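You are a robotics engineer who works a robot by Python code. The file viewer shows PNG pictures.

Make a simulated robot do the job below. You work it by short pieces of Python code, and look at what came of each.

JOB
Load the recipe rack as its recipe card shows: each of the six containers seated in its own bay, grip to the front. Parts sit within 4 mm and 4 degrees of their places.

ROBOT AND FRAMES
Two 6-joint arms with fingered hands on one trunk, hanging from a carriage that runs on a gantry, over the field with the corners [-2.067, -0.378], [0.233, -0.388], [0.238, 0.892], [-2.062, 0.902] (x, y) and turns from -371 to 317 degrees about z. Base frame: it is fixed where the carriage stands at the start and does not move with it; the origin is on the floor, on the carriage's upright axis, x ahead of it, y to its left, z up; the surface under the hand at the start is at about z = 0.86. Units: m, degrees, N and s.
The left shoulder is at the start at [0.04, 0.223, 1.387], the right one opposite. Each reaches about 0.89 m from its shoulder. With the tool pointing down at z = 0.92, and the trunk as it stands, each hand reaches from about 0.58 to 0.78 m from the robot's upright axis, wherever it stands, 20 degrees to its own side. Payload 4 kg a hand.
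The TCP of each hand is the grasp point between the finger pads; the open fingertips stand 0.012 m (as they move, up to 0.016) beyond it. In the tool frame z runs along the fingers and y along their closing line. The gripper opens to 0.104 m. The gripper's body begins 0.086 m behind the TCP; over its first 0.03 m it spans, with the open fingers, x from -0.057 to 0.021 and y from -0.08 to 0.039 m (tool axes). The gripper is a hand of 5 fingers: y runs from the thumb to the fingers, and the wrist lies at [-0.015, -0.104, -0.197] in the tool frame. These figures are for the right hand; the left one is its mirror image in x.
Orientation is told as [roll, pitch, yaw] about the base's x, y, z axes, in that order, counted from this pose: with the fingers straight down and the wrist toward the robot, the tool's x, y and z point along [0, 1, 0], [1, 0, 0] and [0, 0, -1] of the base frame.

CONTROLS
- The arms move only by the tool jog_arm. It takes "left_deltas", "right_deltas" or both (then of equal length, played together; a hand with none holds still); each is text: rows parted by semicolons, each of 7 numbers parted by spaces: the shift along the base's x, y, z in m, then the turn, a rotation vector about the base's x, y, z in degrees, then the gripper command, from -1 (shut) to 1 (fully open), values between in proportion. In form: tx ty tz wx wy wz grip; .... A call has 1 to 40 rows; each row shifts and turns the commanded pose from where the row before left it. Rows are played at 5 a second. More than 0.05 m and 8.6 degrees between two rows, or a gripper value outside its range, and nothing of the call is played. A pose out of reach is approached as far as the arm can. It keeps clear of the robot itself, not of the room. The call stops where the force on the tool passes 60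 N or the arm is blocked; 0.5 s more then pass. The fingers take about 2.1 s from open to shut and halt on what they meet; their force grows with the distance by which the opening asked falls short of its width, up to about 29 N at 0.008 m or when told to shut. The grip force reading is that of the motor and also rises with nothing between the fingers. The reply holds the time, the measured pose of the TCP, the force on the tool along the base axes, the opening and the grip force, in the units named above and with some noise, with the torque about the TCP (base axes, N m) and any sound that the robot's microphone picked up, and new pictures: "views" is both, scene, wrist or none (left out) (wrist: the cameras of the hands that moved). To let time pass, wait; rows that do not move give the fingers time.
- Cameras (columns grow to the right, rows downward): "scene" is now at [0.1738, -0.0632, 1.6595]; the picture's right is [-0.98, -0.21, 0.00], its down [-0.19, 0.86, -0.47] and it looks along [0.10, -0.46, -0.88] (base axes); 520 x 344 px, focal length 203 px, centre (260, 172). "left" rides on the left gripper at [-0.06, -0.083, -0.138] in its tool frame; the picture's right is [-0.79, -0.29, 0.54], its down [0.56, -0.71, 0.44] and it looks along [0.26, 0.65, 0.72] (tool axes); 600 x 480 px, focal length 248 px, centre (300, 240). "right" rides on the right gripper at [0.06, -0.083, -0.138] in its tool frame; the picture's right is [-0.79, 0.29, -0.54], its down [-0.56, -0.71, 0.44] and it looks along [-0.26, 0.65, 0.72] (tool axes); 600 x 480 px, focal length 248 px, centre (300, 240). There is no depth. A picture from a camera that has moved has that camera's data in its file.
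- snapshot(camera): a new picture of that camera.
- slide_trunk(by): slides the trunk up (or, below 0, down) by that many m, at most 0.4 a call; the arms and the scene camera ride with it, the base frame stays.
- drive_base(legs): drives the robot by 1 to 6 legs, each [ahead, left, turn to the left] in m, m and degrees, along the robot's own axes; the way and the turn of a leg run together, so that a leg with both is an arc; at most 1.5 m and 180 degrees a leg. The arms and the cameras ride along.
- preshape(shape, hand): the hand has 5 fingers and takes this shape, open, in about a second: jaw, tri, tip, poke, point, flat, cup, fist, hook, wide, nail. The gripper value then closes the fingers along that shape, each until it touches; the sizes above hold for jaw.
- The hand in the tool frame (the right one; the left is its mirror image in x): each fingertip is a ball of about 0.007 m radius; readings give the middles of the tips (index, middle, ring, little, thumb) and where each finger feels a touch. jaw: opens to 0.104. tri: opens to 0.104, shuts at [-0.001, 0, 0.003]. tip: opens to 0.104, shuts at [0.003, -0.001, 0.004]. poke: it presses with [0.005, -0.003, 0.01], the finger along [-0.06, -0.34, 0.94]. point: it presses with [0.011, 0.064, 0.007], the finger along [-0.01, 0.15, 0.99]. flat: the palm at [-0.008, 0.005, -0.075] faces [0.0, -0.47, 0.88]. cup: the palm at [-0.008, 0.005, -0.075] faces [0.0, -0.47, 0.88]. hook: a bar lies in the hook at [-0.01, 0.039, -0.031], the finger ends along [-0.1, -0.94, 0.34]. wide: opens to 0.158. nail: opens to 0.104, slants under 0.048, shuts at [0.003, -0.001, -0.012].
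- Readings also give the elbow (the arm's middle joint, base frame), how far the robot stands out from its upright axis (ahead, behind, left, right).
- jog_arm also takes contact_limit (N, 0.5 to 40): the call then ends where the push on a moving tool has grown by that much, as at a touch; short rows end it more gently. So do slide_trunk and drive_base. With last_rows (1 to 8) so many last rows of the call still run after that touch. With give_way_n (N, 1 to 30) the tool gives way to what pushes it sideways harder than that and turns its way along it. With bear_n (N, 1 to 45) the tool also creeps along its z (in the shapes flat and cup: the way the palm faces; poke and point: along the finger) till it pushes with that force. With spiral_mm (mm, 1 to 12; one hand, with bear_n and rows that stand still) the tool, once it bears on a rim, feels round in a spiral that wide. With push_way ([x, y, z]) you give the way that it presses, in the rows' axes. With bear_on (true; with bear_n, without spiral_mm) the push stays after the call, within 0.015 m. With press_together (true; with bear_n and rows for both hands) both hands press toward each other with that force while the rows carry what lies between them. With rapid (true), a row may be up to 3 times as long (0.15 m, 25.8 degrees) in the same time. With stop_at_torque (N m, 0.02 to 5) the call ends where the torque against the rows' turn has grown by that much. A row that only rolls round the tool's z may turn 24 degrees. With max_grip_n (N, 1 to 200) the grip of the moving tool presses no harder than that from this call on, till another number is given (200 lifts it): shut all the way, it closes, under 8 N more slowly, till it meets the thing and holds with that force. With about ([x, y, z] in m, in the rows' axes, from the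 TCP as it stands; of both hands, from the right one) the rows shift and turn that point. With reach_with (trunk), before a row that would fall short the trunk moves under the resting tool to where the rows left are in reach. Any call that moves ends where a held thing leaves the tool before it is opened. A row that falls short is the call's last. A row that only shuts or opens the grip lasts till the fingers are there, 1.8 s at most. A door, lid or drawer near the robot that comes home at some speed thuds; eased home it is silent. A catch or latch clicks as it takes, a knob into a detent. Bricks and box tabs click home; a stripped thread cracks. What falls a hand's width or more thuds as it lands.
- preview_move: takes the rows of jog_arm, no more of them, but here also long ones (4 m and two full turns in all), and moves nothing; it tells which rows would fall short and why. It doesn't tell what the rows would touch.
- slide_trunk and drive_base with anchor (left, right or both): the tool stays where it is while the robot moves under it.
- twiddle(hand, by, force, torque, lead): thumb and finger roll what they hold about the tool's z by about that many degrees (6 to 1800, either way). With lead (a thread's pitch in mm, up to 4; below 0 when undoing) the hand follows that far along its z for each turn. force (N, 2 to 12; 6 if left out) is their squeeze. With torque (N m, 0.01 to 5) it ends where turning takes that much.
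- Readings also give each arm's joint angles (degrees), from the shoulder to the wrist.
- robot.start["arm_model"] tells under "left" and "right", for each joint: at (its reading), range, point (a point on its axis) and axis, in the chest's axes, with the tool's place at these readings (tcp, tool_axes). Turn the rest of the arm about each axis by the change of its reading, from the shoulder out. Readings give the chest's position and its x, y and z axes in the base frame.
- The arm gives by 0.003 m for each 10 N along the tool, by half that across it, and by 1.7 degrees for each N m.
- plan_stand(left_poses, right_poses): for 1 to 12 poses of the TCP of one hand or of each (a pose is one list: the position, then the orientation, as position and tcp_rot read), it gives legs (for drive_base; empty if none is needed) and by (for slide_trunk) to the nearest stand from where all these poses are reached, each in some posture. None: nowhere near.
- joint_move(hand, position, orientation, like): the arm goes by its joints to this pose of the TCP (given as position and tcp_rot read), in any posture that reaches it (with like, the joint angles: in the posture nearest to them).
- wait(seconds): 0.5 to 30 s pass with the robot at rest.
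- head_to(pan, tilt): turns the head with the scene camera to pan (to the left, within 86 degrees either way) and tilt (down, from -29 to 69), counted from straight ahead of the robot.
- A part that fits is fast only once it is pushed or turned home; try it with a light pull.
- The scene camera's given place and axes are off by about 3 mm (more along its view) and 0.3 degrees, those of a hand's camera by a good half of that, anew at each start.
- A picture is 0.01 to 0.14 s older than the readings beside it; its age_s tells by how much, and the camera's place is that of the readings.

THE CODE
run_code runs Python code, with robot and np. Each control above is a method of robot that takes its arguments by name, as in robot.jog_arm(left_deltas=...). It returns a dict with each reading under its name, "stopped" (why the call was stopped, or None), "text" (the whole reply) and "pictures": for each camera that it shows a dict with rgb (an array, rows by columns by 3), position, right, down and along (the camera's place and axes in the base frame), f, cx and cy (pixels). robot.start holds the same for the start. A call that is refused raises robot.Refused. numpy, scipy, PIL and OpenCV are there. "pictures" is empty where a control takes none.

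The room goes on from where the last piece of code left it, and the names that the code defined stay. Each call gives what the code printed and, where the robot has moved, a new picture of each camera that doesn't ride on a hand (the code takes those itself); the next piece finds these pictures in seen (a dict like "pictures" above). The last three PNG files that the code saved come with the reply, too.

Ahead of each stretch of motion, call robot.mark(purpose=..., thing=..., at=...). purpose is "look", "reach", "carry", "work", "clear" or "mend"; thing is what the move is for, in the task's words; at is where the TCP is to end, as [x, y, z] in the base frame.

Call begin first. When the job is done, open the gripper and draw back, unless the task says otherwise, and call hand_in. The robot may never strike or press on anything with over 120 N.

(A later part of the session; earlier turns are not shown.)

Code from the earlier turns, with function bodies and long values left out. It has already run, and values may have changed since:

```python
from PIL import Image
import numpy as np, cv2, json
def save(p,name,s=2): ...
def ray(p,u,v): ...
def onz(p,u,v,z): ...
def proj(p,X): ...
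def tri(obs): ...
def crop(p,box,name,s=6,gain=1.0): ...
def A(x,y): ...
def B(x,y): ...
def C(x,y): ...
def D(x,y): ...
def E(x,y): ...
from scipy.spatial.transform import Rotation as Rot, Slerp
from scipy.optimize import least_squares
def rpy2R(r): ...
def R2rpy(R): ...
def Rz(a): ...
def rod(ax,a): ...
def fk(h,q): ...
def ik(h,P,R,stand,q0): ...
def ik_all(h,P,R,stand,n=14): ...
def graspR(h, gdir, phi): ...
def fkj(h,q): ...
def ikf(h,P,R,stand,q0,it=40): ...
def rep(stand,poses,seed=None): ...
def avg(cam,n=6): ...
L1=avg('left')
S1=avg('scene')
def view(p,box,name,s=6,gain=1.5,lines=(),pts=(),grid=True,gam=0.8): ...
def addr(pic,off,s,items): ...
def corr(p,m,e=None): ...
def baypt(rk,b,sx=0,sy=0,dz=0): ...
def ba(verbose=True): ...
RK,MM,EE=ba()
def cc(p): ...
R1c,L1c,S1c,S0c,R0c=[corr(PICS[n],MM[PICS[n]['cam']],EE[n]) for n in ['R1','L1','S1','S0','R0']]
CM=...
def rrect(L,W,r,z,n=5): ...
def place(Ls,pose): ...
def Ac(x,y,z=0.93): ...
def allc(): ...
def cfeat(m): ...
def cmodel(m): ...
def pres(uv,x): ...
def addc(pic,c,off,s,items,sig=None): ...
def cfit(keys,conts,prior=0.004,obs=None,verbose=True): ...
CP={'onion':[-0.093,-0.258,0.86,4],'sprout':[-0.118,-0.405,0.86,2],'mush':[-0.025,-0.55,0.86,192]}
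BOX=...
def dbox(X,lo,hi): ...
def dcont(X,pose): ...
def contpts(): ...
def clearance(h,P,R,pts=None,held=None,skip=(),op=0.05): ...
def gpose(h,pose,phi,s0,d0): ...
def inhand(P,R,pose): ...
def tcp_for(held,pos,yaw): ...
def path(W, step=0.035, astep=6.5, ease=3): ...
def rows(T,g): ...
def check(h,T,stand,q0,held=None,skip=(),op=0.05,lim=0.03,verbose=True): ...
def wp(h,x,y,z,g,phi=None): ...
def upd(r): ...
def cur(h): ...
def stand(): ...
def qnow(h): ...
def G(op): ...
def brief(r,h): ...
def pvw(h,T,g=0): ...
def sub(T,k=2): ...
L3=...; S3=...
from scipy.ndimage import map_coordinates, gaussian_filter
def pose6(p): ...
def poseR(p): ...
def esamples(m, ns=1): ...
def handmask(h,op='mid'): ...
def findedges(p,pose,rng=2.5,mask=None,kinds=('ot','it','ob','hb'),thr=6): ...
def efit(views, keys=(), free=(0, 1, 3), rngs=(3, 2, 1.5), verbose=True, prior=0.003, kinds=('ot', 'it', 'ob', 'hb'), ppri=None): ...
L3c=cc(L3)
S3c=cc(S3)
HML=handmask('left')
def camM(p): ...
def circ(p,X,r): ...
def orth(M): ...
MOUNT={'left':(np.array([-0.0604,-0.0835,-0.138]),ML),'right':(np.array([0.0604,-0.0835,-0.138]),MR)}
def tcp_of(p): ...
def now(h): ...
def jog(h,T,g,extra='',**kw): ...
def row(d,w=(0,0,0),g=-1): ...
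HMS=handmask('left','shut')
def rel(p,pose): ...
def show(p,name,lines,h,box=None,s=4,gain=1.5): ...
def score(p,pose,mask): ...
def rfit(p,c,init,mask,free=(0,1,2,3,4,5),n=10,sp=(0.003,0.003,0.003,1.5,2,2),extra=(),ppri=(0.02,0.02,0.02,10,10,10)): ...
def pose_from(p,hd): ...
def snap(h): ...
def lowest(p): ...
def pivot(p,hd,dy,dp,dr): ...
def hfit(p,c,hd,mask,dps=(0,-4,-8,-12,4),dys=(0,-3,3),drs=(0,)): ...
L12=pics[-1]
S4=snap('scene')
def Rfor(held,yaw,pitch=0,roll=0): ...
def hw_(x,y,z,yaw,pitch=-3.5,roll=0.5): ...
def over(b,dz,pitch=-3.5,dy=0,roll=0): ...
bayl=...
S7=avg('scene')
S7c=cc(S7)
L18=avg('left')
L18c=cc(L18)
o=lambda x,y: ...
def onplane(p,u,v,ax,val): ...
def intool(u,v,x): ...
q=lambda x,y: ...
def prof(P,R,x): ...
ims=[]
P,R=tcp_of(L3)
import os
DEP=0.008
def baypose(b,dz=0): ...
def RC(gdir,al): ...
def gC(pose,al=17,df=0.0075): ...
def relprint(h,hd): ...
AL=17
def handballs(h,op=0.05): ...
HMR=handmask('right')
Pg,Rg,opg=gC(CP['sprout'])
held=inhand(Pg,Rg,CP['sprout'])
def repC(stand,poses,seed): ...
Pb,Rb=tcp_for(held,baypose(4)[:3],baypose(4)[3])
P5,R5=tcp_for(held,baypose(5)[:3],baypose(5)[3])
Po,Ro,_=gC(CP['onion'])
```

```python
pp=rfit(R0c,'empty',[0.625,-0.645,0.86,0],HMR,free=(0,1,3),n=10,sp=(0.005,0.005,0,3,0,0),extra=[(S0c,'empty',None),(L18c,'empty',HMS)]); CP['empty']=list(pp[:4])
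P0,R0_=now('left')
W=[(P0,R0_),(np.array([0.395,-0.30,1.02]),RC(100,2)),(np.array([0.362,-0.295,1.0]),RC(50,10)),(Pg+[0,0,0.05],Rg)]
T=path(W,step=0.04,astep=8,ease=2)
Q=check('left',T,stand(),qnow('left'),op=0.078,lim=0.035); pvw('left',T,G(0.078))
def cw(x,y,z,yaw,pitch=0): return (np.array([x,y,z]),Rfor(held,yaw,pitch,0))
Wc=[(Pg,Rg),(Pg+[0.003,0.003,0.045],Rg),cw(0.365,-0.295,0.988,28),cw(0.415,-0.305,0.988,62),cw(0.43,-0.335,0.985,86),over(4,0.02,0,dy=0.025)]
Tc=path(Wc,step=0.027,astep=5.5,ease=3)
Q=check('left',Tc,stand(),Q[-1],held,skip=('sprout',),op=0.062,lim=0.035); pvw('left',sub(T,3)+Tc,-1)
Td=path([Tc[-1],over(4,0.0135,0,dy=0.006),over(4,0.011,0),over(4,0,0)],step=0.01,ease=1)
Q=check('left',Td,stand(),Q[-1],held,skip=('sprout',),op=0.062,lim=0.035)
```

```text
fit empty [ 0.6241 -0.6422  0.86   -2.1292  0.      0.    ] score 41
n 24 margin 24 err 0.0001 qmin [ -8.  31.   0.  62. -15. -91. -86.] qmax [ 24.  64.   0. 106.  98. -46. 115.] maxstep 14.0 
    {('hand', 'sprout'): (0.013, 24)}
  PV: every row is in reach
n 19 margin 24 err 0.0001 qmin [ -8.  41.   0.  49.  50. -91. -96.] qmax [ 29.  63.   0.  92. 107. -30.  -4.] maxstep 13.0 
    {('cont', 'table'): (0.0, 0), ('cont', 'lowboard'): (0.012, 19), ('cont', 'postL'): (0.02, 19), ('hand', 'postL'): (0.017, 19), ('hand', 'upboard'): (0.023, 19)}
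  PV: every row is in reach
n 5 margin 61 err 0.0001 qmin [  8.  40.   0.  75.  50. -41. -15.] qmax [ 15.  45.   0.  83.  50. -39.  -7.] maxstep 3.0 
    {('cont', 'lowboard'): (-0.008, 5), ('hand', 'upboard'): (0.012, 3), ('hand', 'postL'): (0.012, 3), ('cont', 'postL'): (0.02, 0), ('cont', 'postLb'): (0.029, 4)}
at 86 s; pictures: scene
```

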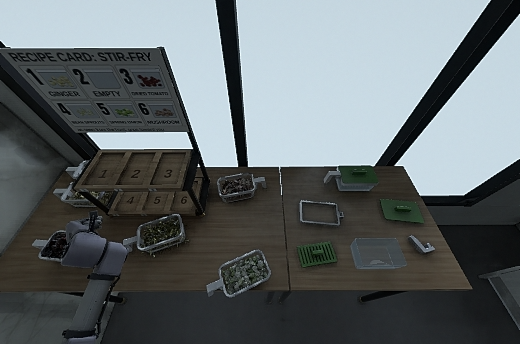

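```python
robot.mark(purpose="mend",thing="bean sprouts container",at=[0.345,-0.30,0.92])
r=jog('left',T,G(0.08))
L19=snap('left'); S8=snap('scene')
def handmask(h,op='mid'):
    poly=[(0,228),(100,200),(210,165),(245,175),(285,195),(312,225),(316,255),(292,272),(280,262),(300,300),(318,335),(345,345),(358,385),(345,400),(300,385),(255,380),(190,322),(140,400),(75,450),(65,480),(0,480)]
    M=np.zeros((480,600),np.uint8); cv2.fillPoly(M,[np.array(poly,np.int32)],1)
    return M if h=='left' else np.ascontiguousarray(M[:,::-1])
HML=handmask('left');HMR=handmask('right')
pg=rfit(cc(L19),'sprout',CP['sprout'],HML,free=(0,1,3),n=6,sp=(0.004,0.004,0,2,0,0))
pg6=rfit(cc(L19),'sprout',pg,HML,n=1)
show(L19,'a.png',place(cmodel(CM),pg)+bayl(),'left',box=(150,80,550,430),s=4)
```

```text
stopped None | t 91.6 {'position': [0.3458, -0.3007, 0.9691], 'tcp_rot': [-0.2, -17.1, -159.3], 'contact_force': [0.1, -0.1, 0.6], 'wrist_torque': [0.0, -0.01, 0.01], 'opening': 0.0804, 'grip_force': 0.0, 'shape': 'jaw', 'fingertips': [[-0.0101, 0.0466, 0.004], [0.01, 0.0466, 0.0038], [0.0299, 0.047, 0.001], [0.0528, 0.0465, -0.0144], [-0.0001, -0.0482, 0.0031]], 'joint angles': [25.0, 45.4, 0.0, 61.4, 94.5, -91.3, -86.1], "joints allow a turn about the tool's z of": [30.0, -180.0]}
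["left joints allow a turn about the tool's z of: [30.0, -180.0]"]
  at [ 0.3447 -0.3005  0.9702] [  -0.1492  -17.0322 -159.3551] off [ 0.0001 -0.      0.0017] [0.1222 0.0803 0.0203]
  fit sprout [ 0.2496 -0.3354  0.86   20.4744  0.      0.    ] score 37
  fit sprout [ 0.2469 -0.3365  0.8583 19.9167  0.5243  0.0122] score 33
at 94 s; pictures: scene, a.png
```

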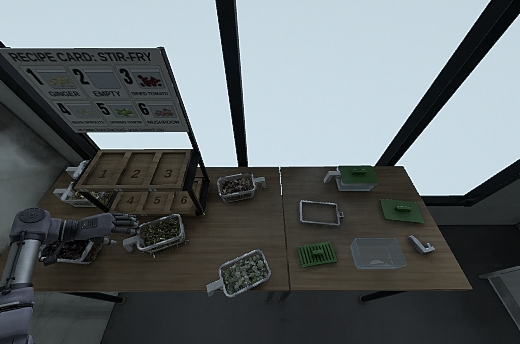

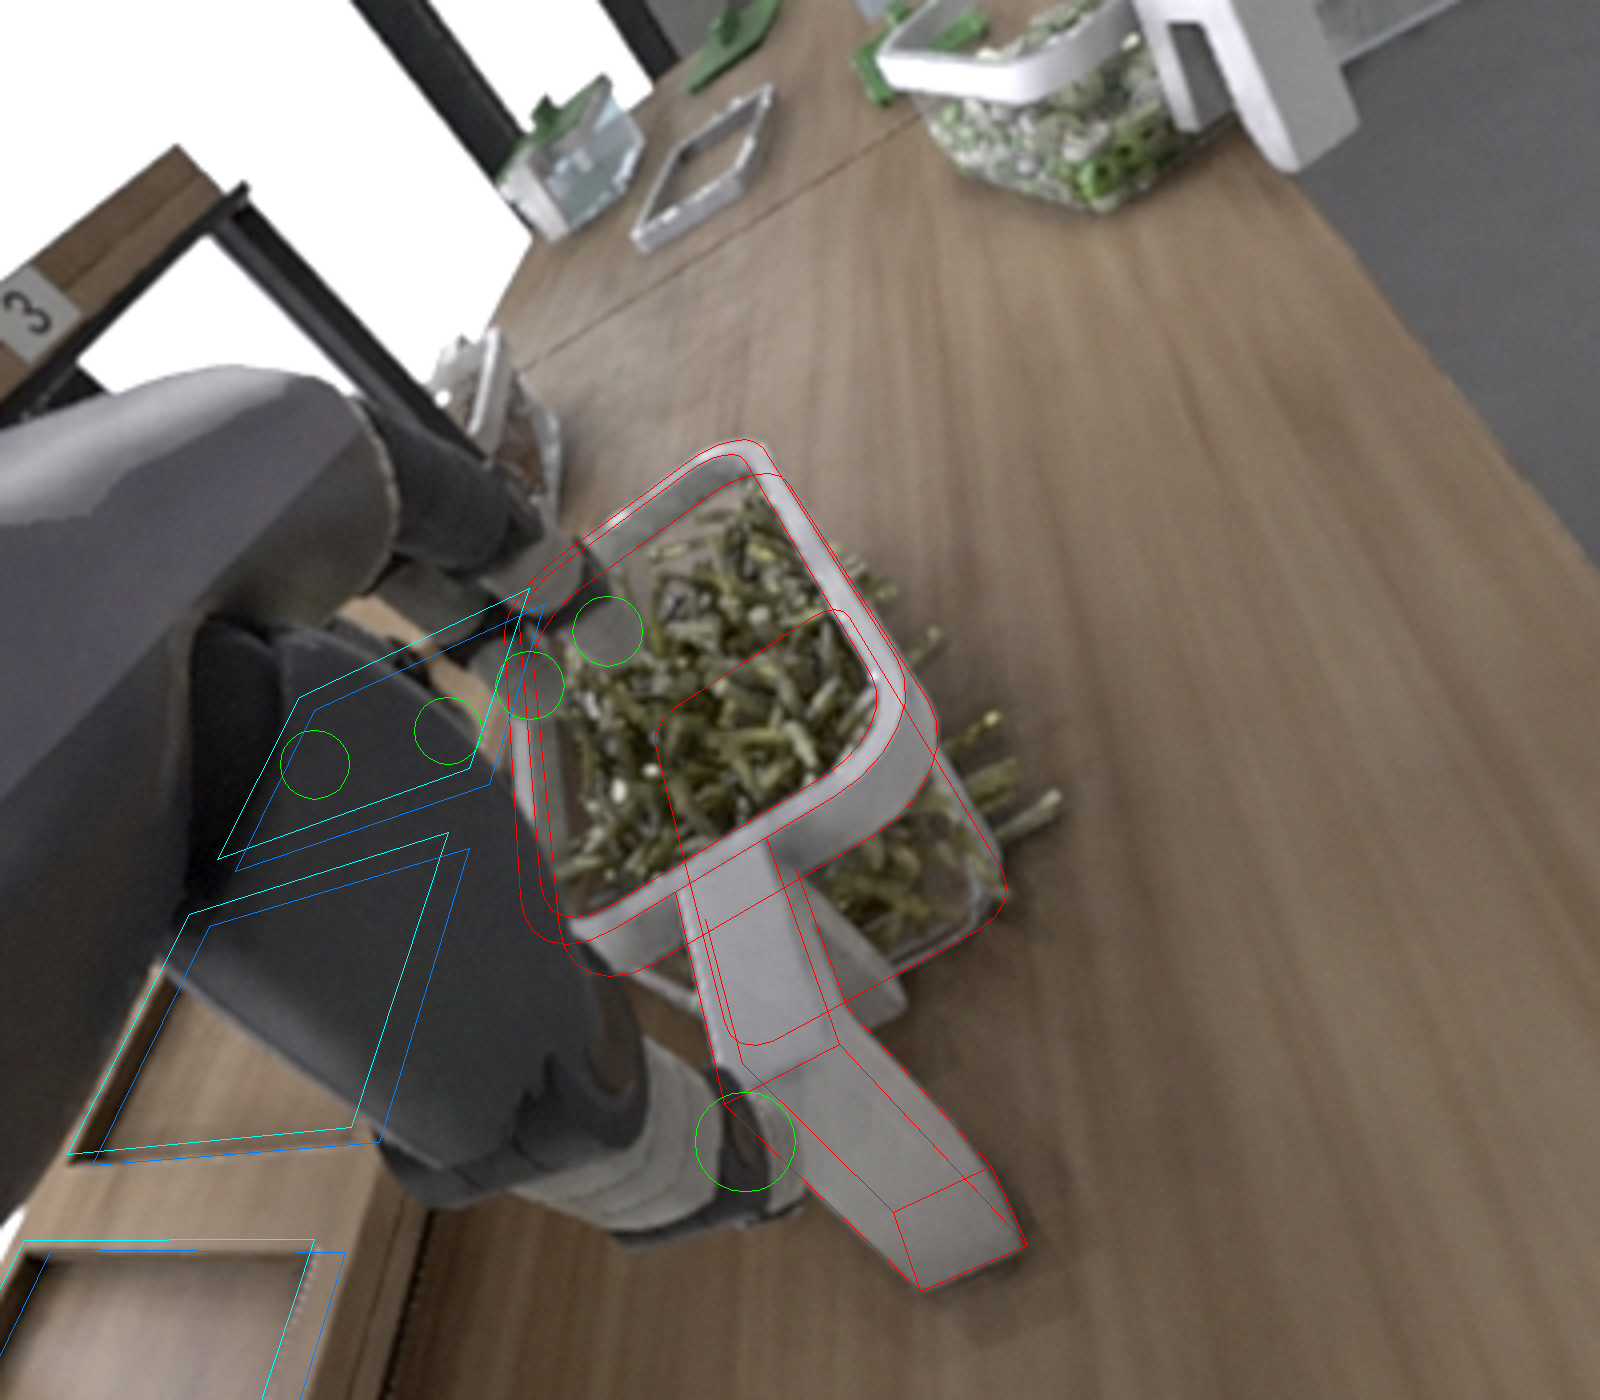

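```python
_es0=esamples if '_es0' not in globals() else _es0
def es_full(m):
    X,N,K=_es0(m); keep=np.isin(K,['ot','it','ob']); X,N,K=X[keep],N[keep],K[keep]
    N2=np.where((K=='ob')[:,None],[0,0,-1.],[0,0,1.]); X,N,N2,K=list(X),list(N),list(N2),list(K)
    e=m['L']/2+m['hl']; H=m['H']; dv=np.array([m['sl'],0,m['pb']-H]); no=np.array([-dv[2],0,dv[0]]); no/=np.linalg.norm(no)
    for i in range(len(X)):
        if abs(X[i][0]-e)<1e-6: N[i]=no
    for s in (1,-1):
        for t in np.linspace(0.1,0.92,8):
            X.append(np.array([e,s*m['hw']/2,H])+t*dv); N.append(np.array([0,s,0.])); N2.append(no); K.append('p')
            if t>0.3: X.append(np.array([e-m['pt'],s*m['hw']/2,H])+t*dv); N.append(np.array([0,s,0.])); N2.append(-no); K.append('p')
    for t in np.linspace(-0.3,0.3,4): X.append(np.array([e,t*m['hw'],H])+dv); N.append(no); N2.append(np.array([0,0,-1.])); K.append('p')
    return np.array(X),np.array(N),np.array(K),np.array(N2)
_cache={}
def esamples(m):
    key=tuple(sorted(m.items()))
    if key not in _cache:
        if len(_cache)>50: _cache.clear()
        _cache[key]=es_full(m)
    return _cache[key]
def findedges(p,pose,rng=2.5,mask=None,kinds=None,thr=5):
    X,N,K,N2=esamples(CM); R=poseR(pose); Xw=X@R.T+pose[:3]; Nw=N@R.T; Mw=N2@R.T
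    V=p['position']-Xw; V/=np.linalg.norm(V,axis=1)[:,None]; f1=(V*Nw).sum(1); f2=(V*Mw).sum(1)
    ok=np.where(K=='ob',f1>0.1,((f1<0.02)&(f2>0.02))|((f1>0.02)&(f2<0.02)))
    Tn=np.cross(Nw,Mw); uv=proj(p,Xw); t=proj(p,Xw+Tn*1e-3)-uv; t/=np.linalg.norm(t,axis=1)[:,None]+1e-12; n=np.c_[-t[:,1],t[:,0]]
    n*=np.sign(((proj(p,Xw+(Nw+Mw)*1e-3)-uv)*n).sum(1))[:,None]
    if '_im' not in p or p['_im'][0] is not p['rgb']: p['_im']=(p['rgb'],gaussian_filter(p['rgb'][:,:,2].astype(float),0.5))
    im=p['_im'][1]; Hh,Ww=im.shape; s=np.arange(-rng-0.5,rng+0.51,0.125); out=[]; ks=np.array([-1.5,-.75,0,.75,1.5])[:,None]
    for i in np.where(ok)[0]:
        u,v=uv[i]
        if not(4<u<Ww-4 and 4<v<Hh-4) or (Xw[i]-p['position'])@p['along']<0.02: continue
        if mask is not None and mask[int(v),int(u)]: continue
        pr=map_coordinates(im,[v+s*n[i,1]+ks*t[i,1]-.5,u+s*n[i,0]+ks*t[i,0]-.5],order=1).mean(0)
        g=(pr[:-8]-pr[8:]); ss=s[4:-4]; j=(g*np.exp(-0.5*(ss/(1.5*rng))**2)).argmax()
        if g[j]<thr or j in(0,len(g)-1): continue
        w=np.clip(g-0.6*g[j],0,None)*(np.abs(ss-ss[j])<1.0); d=(w*ss).sum()/w.sum()
        out.append((i,uv[i]+d*n[i],n[i]))
    return out
def score(p,pose,mask):
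    X=esamples(CM)[0]; e=findedges(p,np.array(pose6(pose)),1.0,mask)
    if not e: return 0
    uv=proj(p,X[[k[0] for k in e]]@poseR(pose).T+np.array(pose[:3])); r=((uv-np.array([k[1] for k in e]))*np.array([k[2] for k in e])).sum(1)
    return float(np.exp(-0.5*(r/0.4)**2).sum())
L20=avg('left',3)
pg=rfit(cc(L20),'sprout',pg,HML,free=(0,1,2,3),n=4,sp=(0.002,0.002,0.002,1,0,0)); rfit(cc(L20),'sprout',pg,HML,n=1)
Pg,Rg,_=gC(pg[:4]); P0,R0_=tcp_of(L20); print(Pg-P0)
T=path([(P0,R0_),(Pg+[0,0,0.018],Rg),(Pg,Rg)],step=0.02,ease=1)
r=jog('left',T,G(0.08),contact_limit=5)
L21=avg('left',3)
pg=rfit(cc(L21),'sprout',pg,HML,free=(0,1,2,3),n=4,sp=(0.002,0.002,0.002,1,0,0)); relprint('left',rel(L21,pg))
show(L21,'a.png',place(cmodel(CM),pg),'left',box=(200,120,500,420),s=5,gain=1.7)
```

```text
fit sprout [ 0.2499 -0.3353  0.8601 20.3609  0.      0.    ] score 43
  fit sprout [ 0.2498 -0.3353  0.8601 20.3485  0.0838 -0.0164] score 44
[ 0.0031  0.0016 -0.0516]
stopped None | t 103.5 {'position': [0.3482, -0.2991, 0.9177], 'tcp_rot': [0.3, -17.2, -159.8], 'contact_force': [-0.6, -0.1, -0.7], 'wrist_torque': [-0.01, -0.01, 0.0], 'opening': 0.0804, 'grip_force': 0.1, 'shape': 'jaw', 'fingertips': [[-0.0101, 0.0466, 0.004], [0.01, 0.0466, 0.0038], [0.0299, 0.047, 0.001], [0.0528, 0.0465, -0.0144], [-0.0001, -0.0482, 0.0031]], 'joint angles': [30.6, 40.5, 0.0, 46.2, 88.0, -91.8, -97.8], "joints allow a turn about the tool's z of": [10.0, -240.0]}
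["left joints allow a turn about the tool's z of: [10.0, -240.0]"]
  at [ 0.3482 -0.2983  0.9181] [   0.3189  -17.2161 -160.0319] off [ 0.0003  0.0005 -0.0004] [-0.3606  0.0978 -0.2991]
  fit sprout [ 0.2508 -0.334   0.861  20.1408  0.      0.    ] score 31
  in hand: s -0.0243 side -0.0001 d 0.0171 | yaw 0.1 pitch -0.2 roll 0.3
at 106 s; pictures: scene, a.png
```

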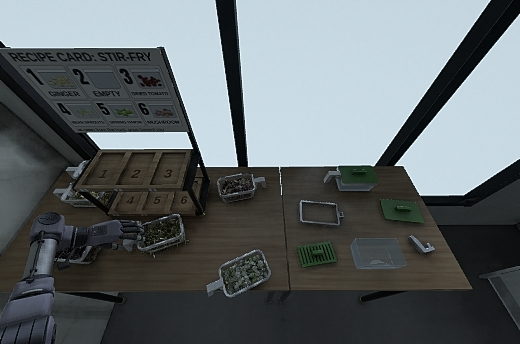

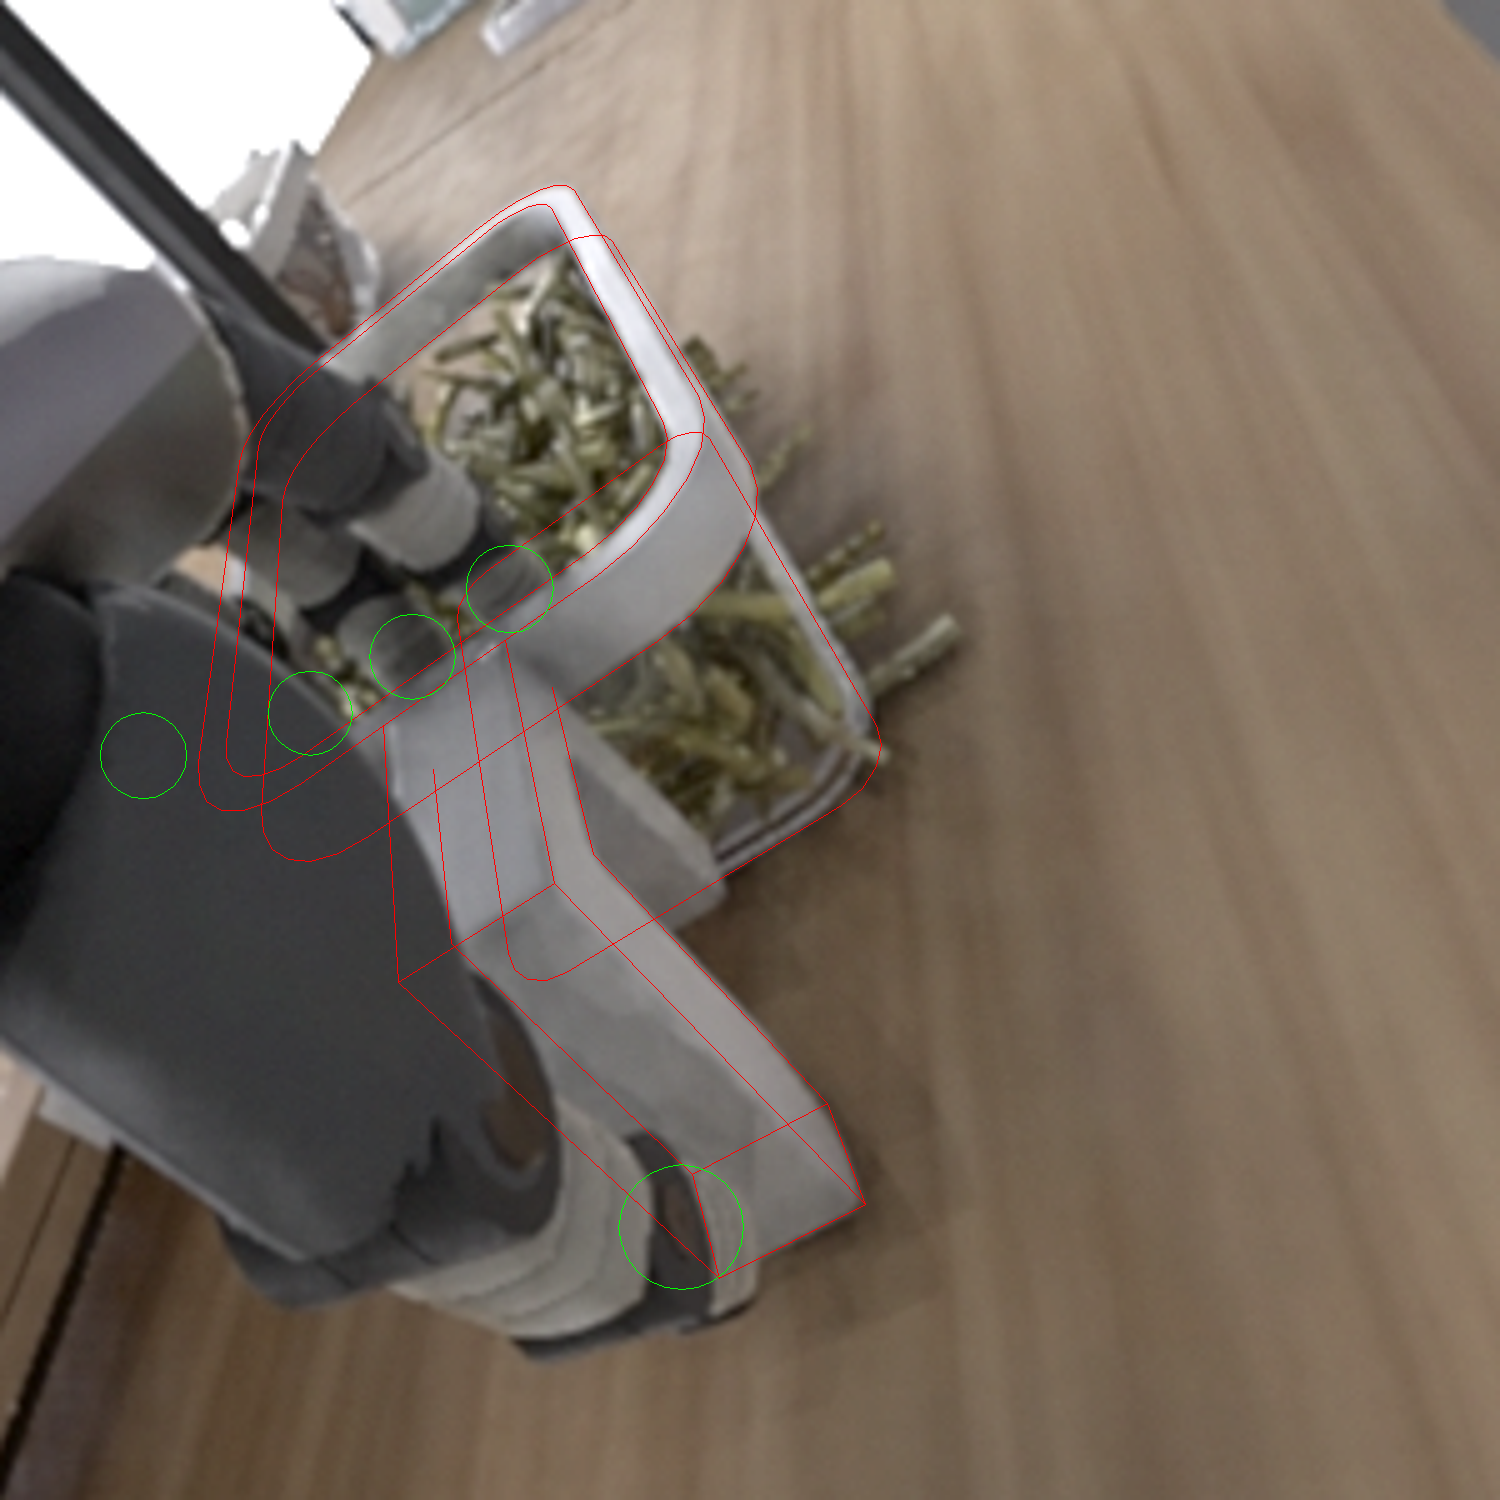

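```python
r=upd(robot.jog_arm(left_deltas=row([0,0,0])+';'+row([0,0,0]),max_grip_n=24)); brief(r,'left')
L22=snap('left')
def hfit(p,c,hd,mask,dps=(0,-3,3,-7,7),good=30):
    best=(-1,None); pc=cc(p); keep=CP[c]
    for dp in dps:
        CP[c]=list(pivot(p,hd,0,dp,0))
        try: ps,_=efit([(pc,c,mask)],free=range(6),rngs=(5,3,2,1.5),verbose=False,ppri=(0.01,0.01,0.01,5,5,5))
        except Exception as ex: continue
        sc=score(pc,ps[c],mask)
        if sc>best[0]: best=(sc,ps[c])
        if sc>good: break
    CP[c]=keep; print('  fit',c,np.round(best[1],4),'score %.0f'%best[0],'lowest %.4f'%lowest(best[1])); relprint(p['cam'],rel(p,best[1])); return best[1]
p22=hfit(L22,'sprout',rel(L21,pg),HML)
if r['left_opening']>0.045:
    robot.mark(purpose="carry",thing="bean sprouts container",at=[0.432,-0.403,0.961])
    r=upd(robot.jog_arm(left_deltas=';'.join(row([0.0005,0.001,z]) for z in (0.004,0.007,0.007,0.004)))); brief(r,'left')
    L23=snap('left'); p23=hfit(L23,'sprout',rel(L22,p22),HML)
    show(L23,'a.png',place(cmodel(CM),p23),'left',box=(200,120,500,420),s=5,gain=1.7)
```

```text
stopped None | t 112.2 {'position': [0.3487, -0.299, 0.9172], 'tcp_rot': [0.4, -16.9, -159.9], 'contact_force': [0.9, 0.5, 0.3], 'mean force': [-0.63, -0.17, 0.31], 'wrist_torque': [0.08, -0.2, -0.06], 'opening': 0.0541, 'grip_force': 24.3, 'shape': 'jaw', 'fingertips': [[-0.0094, 0.0363, 0.0041], [0.01, 0.0374, 0.004], [0.0287, 0.0384, -0.0004], [0.0503, 0.0325, -0.0118], [0.0, -0.0341, 0.0029]], 'touch': [[-0.0092, 0.0326, 0.0032], [0.0095, 0.0314, 0.0032], [0.0291, 0.0324, -0.0015], None, [-0.0006, -0.0306, 0.005]], 'joint angles': [30.5, 40.5, 0.0, 46.4, 87.7, -91.8, -97.6], "joints allow a turn about the tool's z of": [10.0, -240.0]}
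["left joints allow a turn about the tool's z of: [10.0, -240.0]"]
  fit sprout [ 0.2523 -0.3349  0.8615 20.1701  0.5691 -0.3608] score 30 lowest 0.8606
  in hand: s -0.0254 side -0.0003 d 0.0171 | yaw 0.1 pitch 0.9 roll 0.1
stopped None | t 114.2 {'position': [0.3507, -0.2956, 0.9377], 'tcp_rot': [0.2, -16.5, -160.0], 'contact_force': [-1.2, -1.1, -1.8], 'wrist_torque': [0.11, -0.22, 0.01], 'opening': 0.0503, 'grip_force': 23.7, 'shape': 'jaw', 'fingertips': [[-0.0092, 0.0352, 0.004], [0.0104, 0.0366, 0.0039], [0.0284, 0.0379, 0.0001], [0.0505, 0.0305, -0.0117], [0.0, -0.0341, 0.0029]], 'touch': [[-0.009, 0.0314, 0.0035], [0.0105, 0.0314, 0.0027], [0.0289, 0.0316, -0.0015], None, [-0.0007, -0.0295, 0.0054]], 'joint angles': [26.9, 43.0, 0.0, 54.4, 90.9, -91.6, -92.3], "joints allow a turn about the tool's z of": [20.0, -200.0]}
["left joints allow a turn about the tool's z of: [20.0, -200.0]"]
  fit sprout [ 0.2535 -0.3306  0.883  20.1825  0.842   0.5257] score 31 lowest 0.8817
  in hand: s -0.0251 side -0.0001 d 0.0168 | yaw 0.1 pitch 0.9 roll 0.4
at 115 s; pictures: scene, a.png
```

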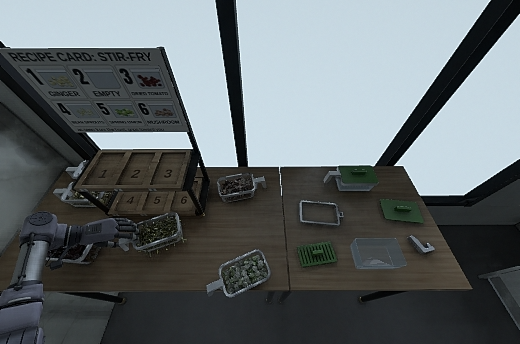

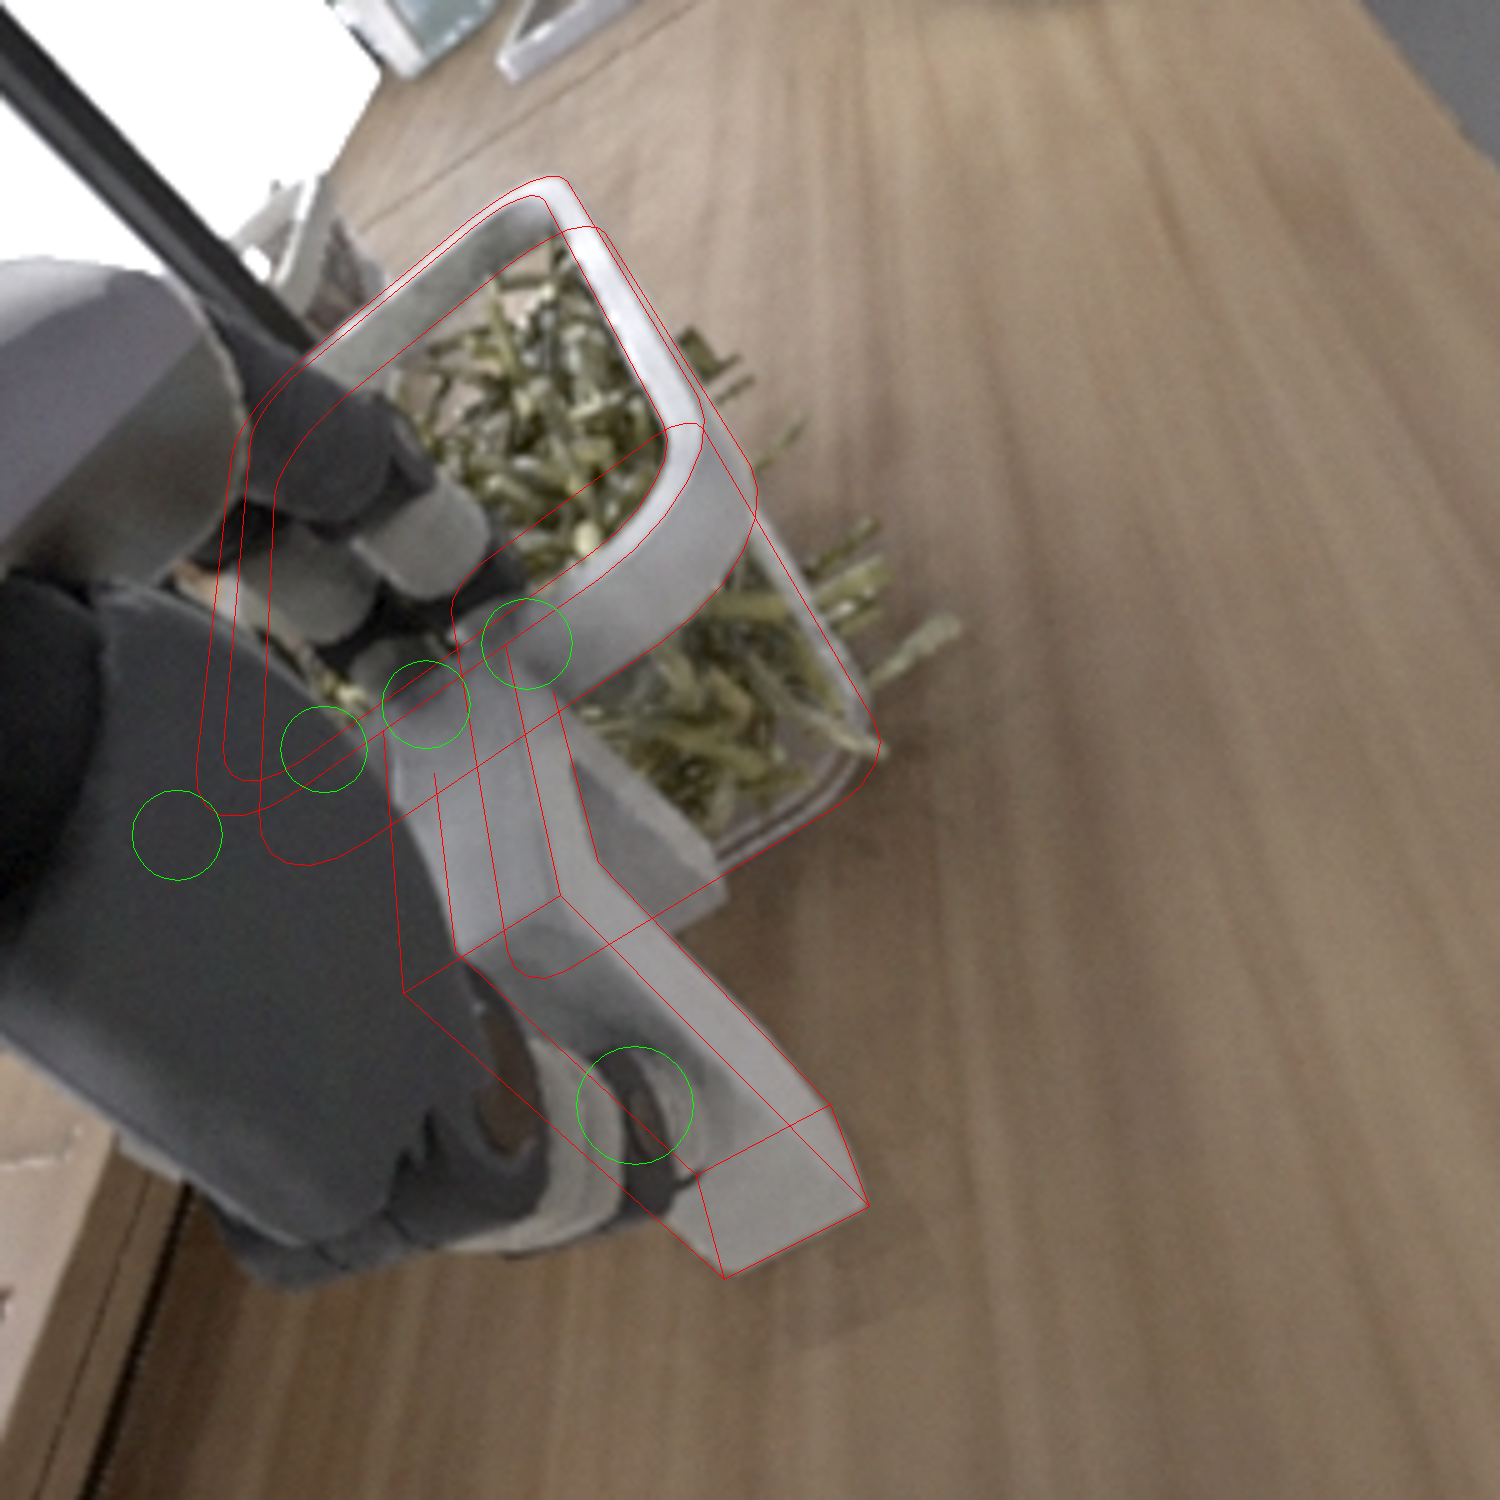

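```python
held=rel(L23,p23); P0,R0_=tcp_of(L23)
Wc=[(P0,R0_),cw(0.355,-0.293,0.972,21),cw(0.372,-0.293,0.989,31),cw(0.415,-0.305,0.989,62),cw(0.43,-0.335,0.986,86),over(4,0.02,0,dy=0.022)]
Tc=path(Wc,step=0.025,astep=5.5,ease=3)
Q=check('left',Tc,stand(),qnow('left'),held,skip=('sprout',),op=0.058,lim=0.03)
t=robot.preview_move(left_deltas=rows(Tc,-1))['text']; print(t[:200])
if 'every row' in t:
    r=jog('left',Tc,-1)
    L24=snap('left'); S9=snap('scene'); p24=hfit(L24,'sprout',held,HML); print('bay',baypose(4))
    show(L24,'a.png',place(cmodel(CM),p24)+bayl((1,2,4,5)),'left',box=(200,60,560,420),s=4,gain=2)
    view(cc(S9),(60,140,220,260),'b.png',8,1.6,place(cmodel(CM),p24)+bayl())
```

```text
n 19 margin 23 err 0.0001 qmin [ -7.  43.   0.  54.  49. -92. -93.] qmax [ 27.  63.   0.  92. 106. -32.  -4.] maxstep 12.0 
    {('cont', 'table'): (0.022, 0), ('cont', 'lowboard'): (0.012, 19), ('cont', 'postL'): (0.02, 18), ('hand', 'postL'): (0.015, 19), ('hand', 'upboard'): (0.018, 19)}
every row is in reach
left fingertips at the last pose, as now bent (base frame): [[0.421, -0.417, 0.986], [0.44, -0.418, 0.986], [0.459, -0.418, 0.991], [0.48, -0.409, 1.001], [0.432, -0.35, 0.968]]
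stopped None | t 124.1 {'position': [0.4316, -0.3829, 0.9798], 'tcp_rot': [0.3, -16.0, -90.2], 'contact_force': [-0.1, 0.0, -1.3], 'wrist_torque': [0.16, 0.0, -0.19], 'opening': 0.0491, 'grip_force': 24.2, 'shape': 'jaw', 'fingertips': [[-0.0092, 0.0352, 0.004], [0.0103, 0.0349, 0.0023], [0.0284, 0.037, 0.0012], [0.0505, 0.0305, -0.0117], [0.0, -0.0341, 0.0029]], 'touch': [[-0.0088, 0.0302, 0.0034], [0.0101, 0.032, 0.0026], [0.0285, 0.0318, -0.0001], None, [0.0002, -0.0309, 0.0047]], 'joint angles': [10.1, 43.9, 0.0, 81.7, 49.4, -41.3, -8.1], "joints allow a turn about the tool's z of": [60.0, -150.0]}
["left joints allow a turn about the tool's z of: [60.0, -150.0]"]
  at [ 0.4319 -0.3821  0.9804] [  0.3107 -15.9803 -90.3018] off [-0.0001 -0.0001  0.0004] [0.0993 0.1485 0.0221]
  fit sprout [ 0.4266 -0.4835  0.9167 89.0387 -2.7926  3.2991] score 29 lowest 0.9112
  in hand: s -0.0227 side 0.0007 d 0.0151 | yaw -0.9 pitch -1.8 roll 4.1
bay [np.float64(0.431701963771988), np.float64(-0.5069004694748445), np.float64(0.9025830830498922), np.float64(89.85153591582166)]
at 126 s; pictures: scene, a.png, b.png
```

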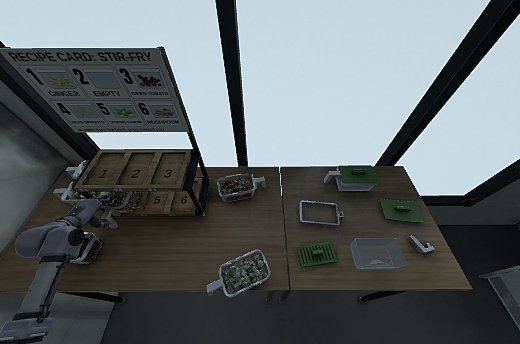

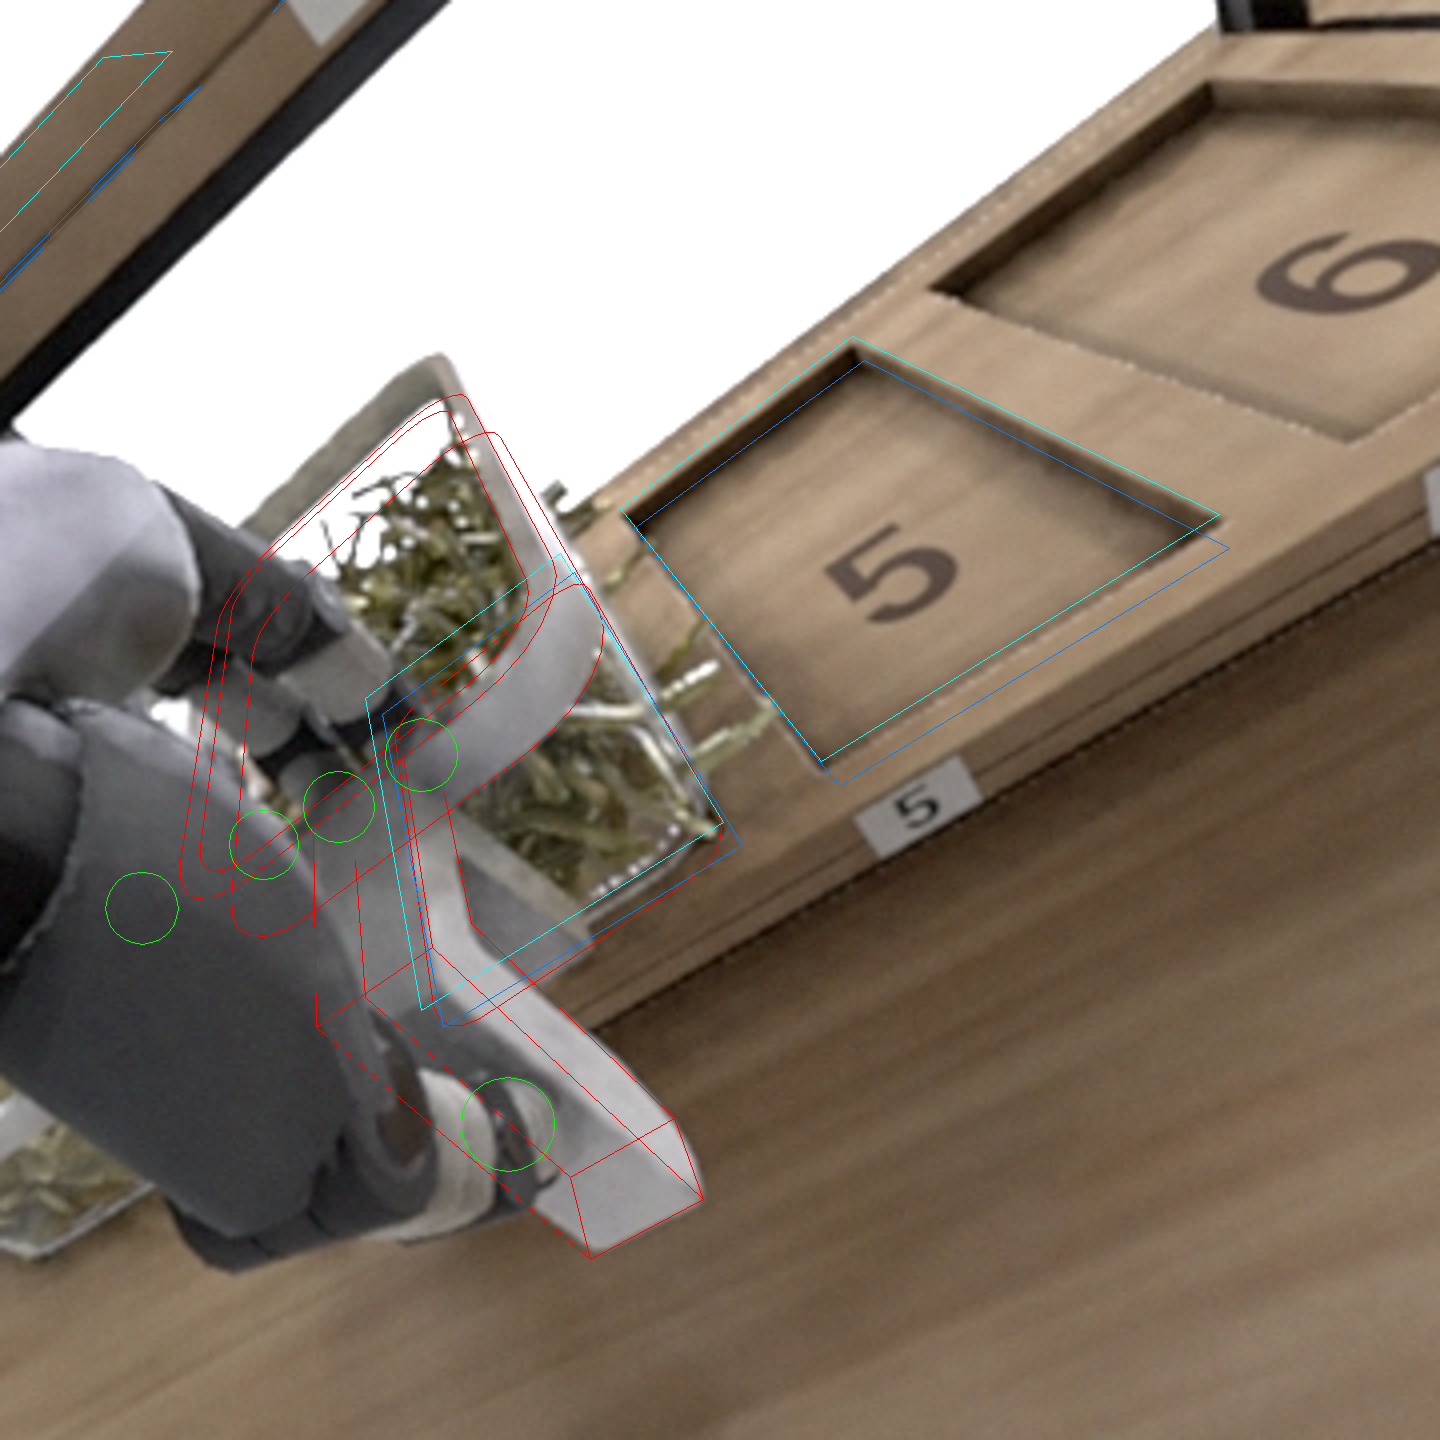

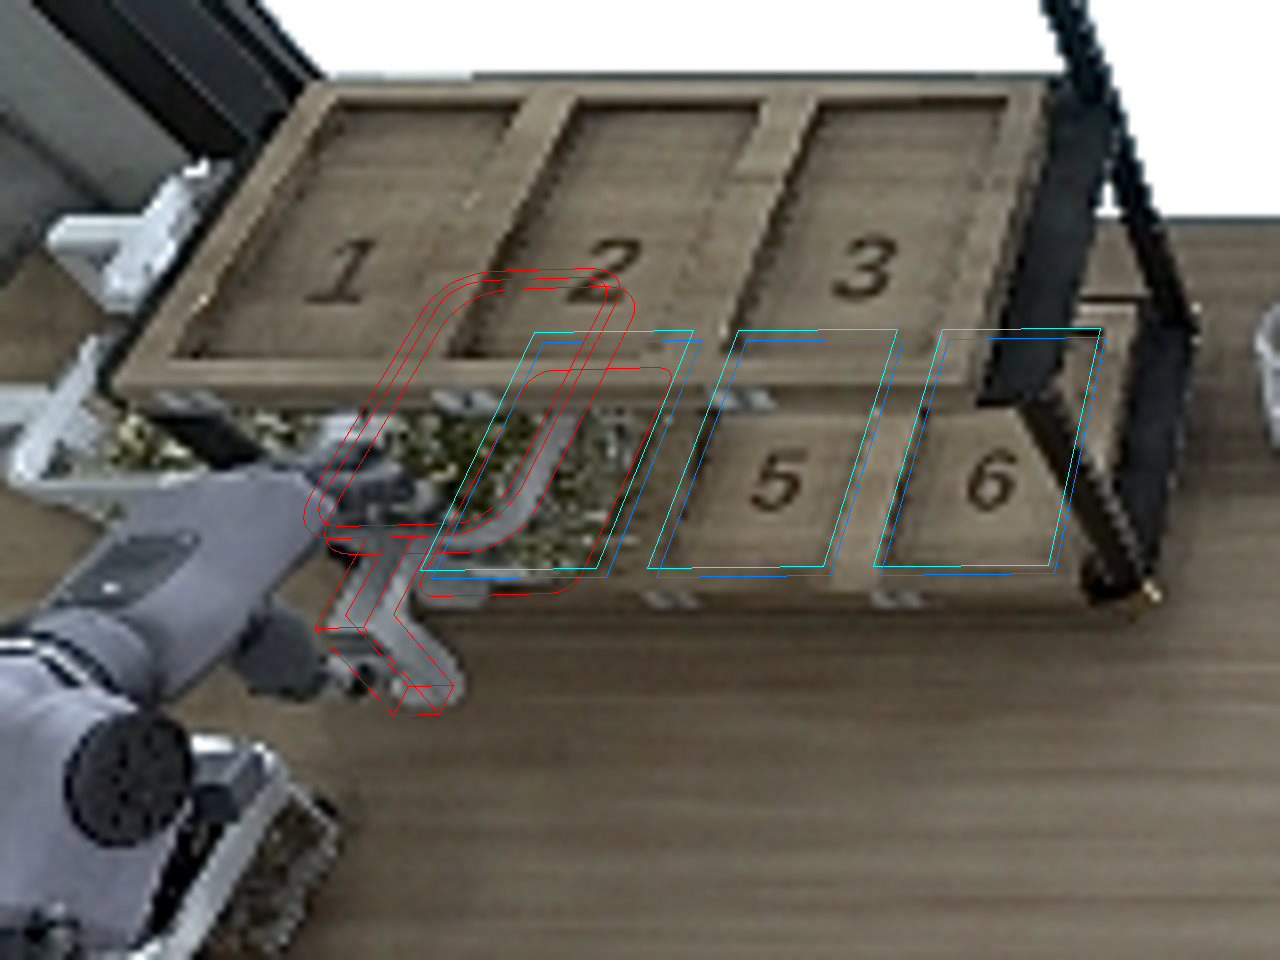

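```python
def findedges(p,pose,rng=2.5,mask=None,kinds=None,thr=5):
    X,N,K,N2=esamples(CM); R=poseR(pose); Xw=X@R.T+pose[:3]; Nw=N@R.T; Mw=N2@R.T
    V=p['position']-Xw; V/=np.linalg.norm(V,axis=1)[:,None]; f1=(V*Nw).sum(1); f2=(V*Mw).sum(1)
    ok=np.where(K=='ob',f1>0.1,((f1<0.02)&(f2>0.02))|((f1>0.02)&(f2<0.02)))
    Tn=np.cross(Nw,Mw); uv=proj(p,Xw); t=proj(p,Xw+Tn*1e-3)-uv; t/=np.linalg.norm(t,axis=1)[:,None]+1e-12; n=np.c_[-t[:,1],t[:,0]]
    n*=np.sign(((proj(p,Xw+(Nw+Mw)*1e-3)-uv)*n).sum(1))[:,None]
    if '_im' not in p or p['_im'][0] is not p['rgb']: p['_im']=(p['rgb'],gaussian_filter(p['rgb'][:,:,2].astype(float),0.5))
    im=p['_im'][1]; Hh,Ww=im.shape; s=np.arange(-rng-0.5,rng+0.51,0.125); out=[]; ks=np.array([-1.5,-.75,0,.75,1.5])[:,None]
    for i in np.where(ok)[0]:
        u,v=uv[i]
        if not(4<u<Ww-4 and 4<v<Hh-4) or (Xw[i]-p['position'])@p['along']<0.02: continue
        if mask is not None and mask[int(v),int(u)]: continue
        pr=map_coordinates(im,[v+s*n[i,1]+ks*t[i,1]-.5,u+s*n[i,0]+ks*t[i,0]-.5],order=1).mean(0)
        g=(pr[:-8]-pr[8:]); ss=s[4:-4]
        far=map_coordinates(im,[[v+(rng+2.5)*n[i,1]-.5],[u+(rng+2.5)*n[i,0]-.5]],order=1)[0]
        if far>215 and K[i]!='it': g=-g
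        j=(g*np.exp(-0.5*(ss/(1.5*rng))**2)).argmax()
        if g[j]<thr or j in(0,len(g)-1): continue
        w=np.clip(g-0.6*g[j],0,None)*(np.abs(ss-ss[j])<1.0); d=(w*ss).sum()/w.sum()
        out.append((i,uv[i]+d*n[i],n[i]))
    return out
CORN={'fl':(1,1),'fr':(-1,1),'bl':(1,-1),'br':(-1,-1)}
def camfix(p,off,s,items,sp=0.0015,sr=0.004):
    # shift the camera's place so that the bays' corners lie where the picture shows them
    def f(e):
        q=corr(p,MM[p['cam']],e)
        return np.r_[np.concatenate([(proj(q,baypt(RK,b,*CORN[c]))[0]-[off[0]+x/s,off[1]+y/s])/0.5 for b,c,x,y in items]),e[:3]/sp,e[3:]/sr]
    so=least_squares(f,np.zeros(6),x_scale=1e-3); print('  camfix',so.x[:3],np.degrees(so.x[3:]),'rms px %.2f'%(0.5*np.sqrt(np.mean(so.fun[:-6]**2)))); return so.x
def fixpose(p,e,pose):
    Rr=Rot.from_rotvec(e[3:]).as_matrix(); c=cc(p)['position']
    return np.r_[c+e[:3]+Rr@(np.array(pose[:3])-c),Rot.from_matrix(Rr@poseR(pose)).as_euler('ZYX',degrees=True)]
print(L24['rgb'][100,400],L24['rgb'][160,316])
L25=snap('left')
p24=hfit(L24,'sprout',held,HML,dps=(3,0,5),good=99); p25=hfit(L25,'sprout',rel(L24,p24),HML,dps=(0,2,-2),good=99)
e=camfix(L24,(200,60),4,[(5,'br',853,347),(5,'fr',1225,521),(5,'fl',826,772),(6,'bl',926,288),(6,'br',1213,81),(6,'fl',1350,443)])
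print(fixpose(L24,e,p24),np.round(baypose(4),4))
view(corr(L25,MM['left'],e),(200,60,560,420),'a.png',4,2,place(cmodel(CM),fixpose(L25,e,p25))+bayl())
```

```text
[239 239 242] [77 73 71]
  fit sprout [ 0.423  -0.4854  0.9254 87.6865  1.7835  4.0546] score 33 lowest 0.9205
  in hand: s -0.0253 side 0.0004 d 0.0154 | yaw -2.2 pitch 2.8 roll 4.9
  fit sprout [ 0.4203 -0.4854  0.9251 84.5332  2.2217  2.8585] score 34 lowest 0.9206
  in hand: s -0.0255 side 0.0022 d 0.0148 | yaw -5.4 pitch 3.3 roll 3.6
  camfix [-0.0006 -0.0005  0.0011] [-0.1912 -0.0235 -0.0229] rms px 0.60
[ 0.4223 -0.4865  0.9273 87.6626  1.9736  4.0234] [ 0.4317 -0.5069  0.9026 89.8515]
at 130 s; pictures: a.png
```

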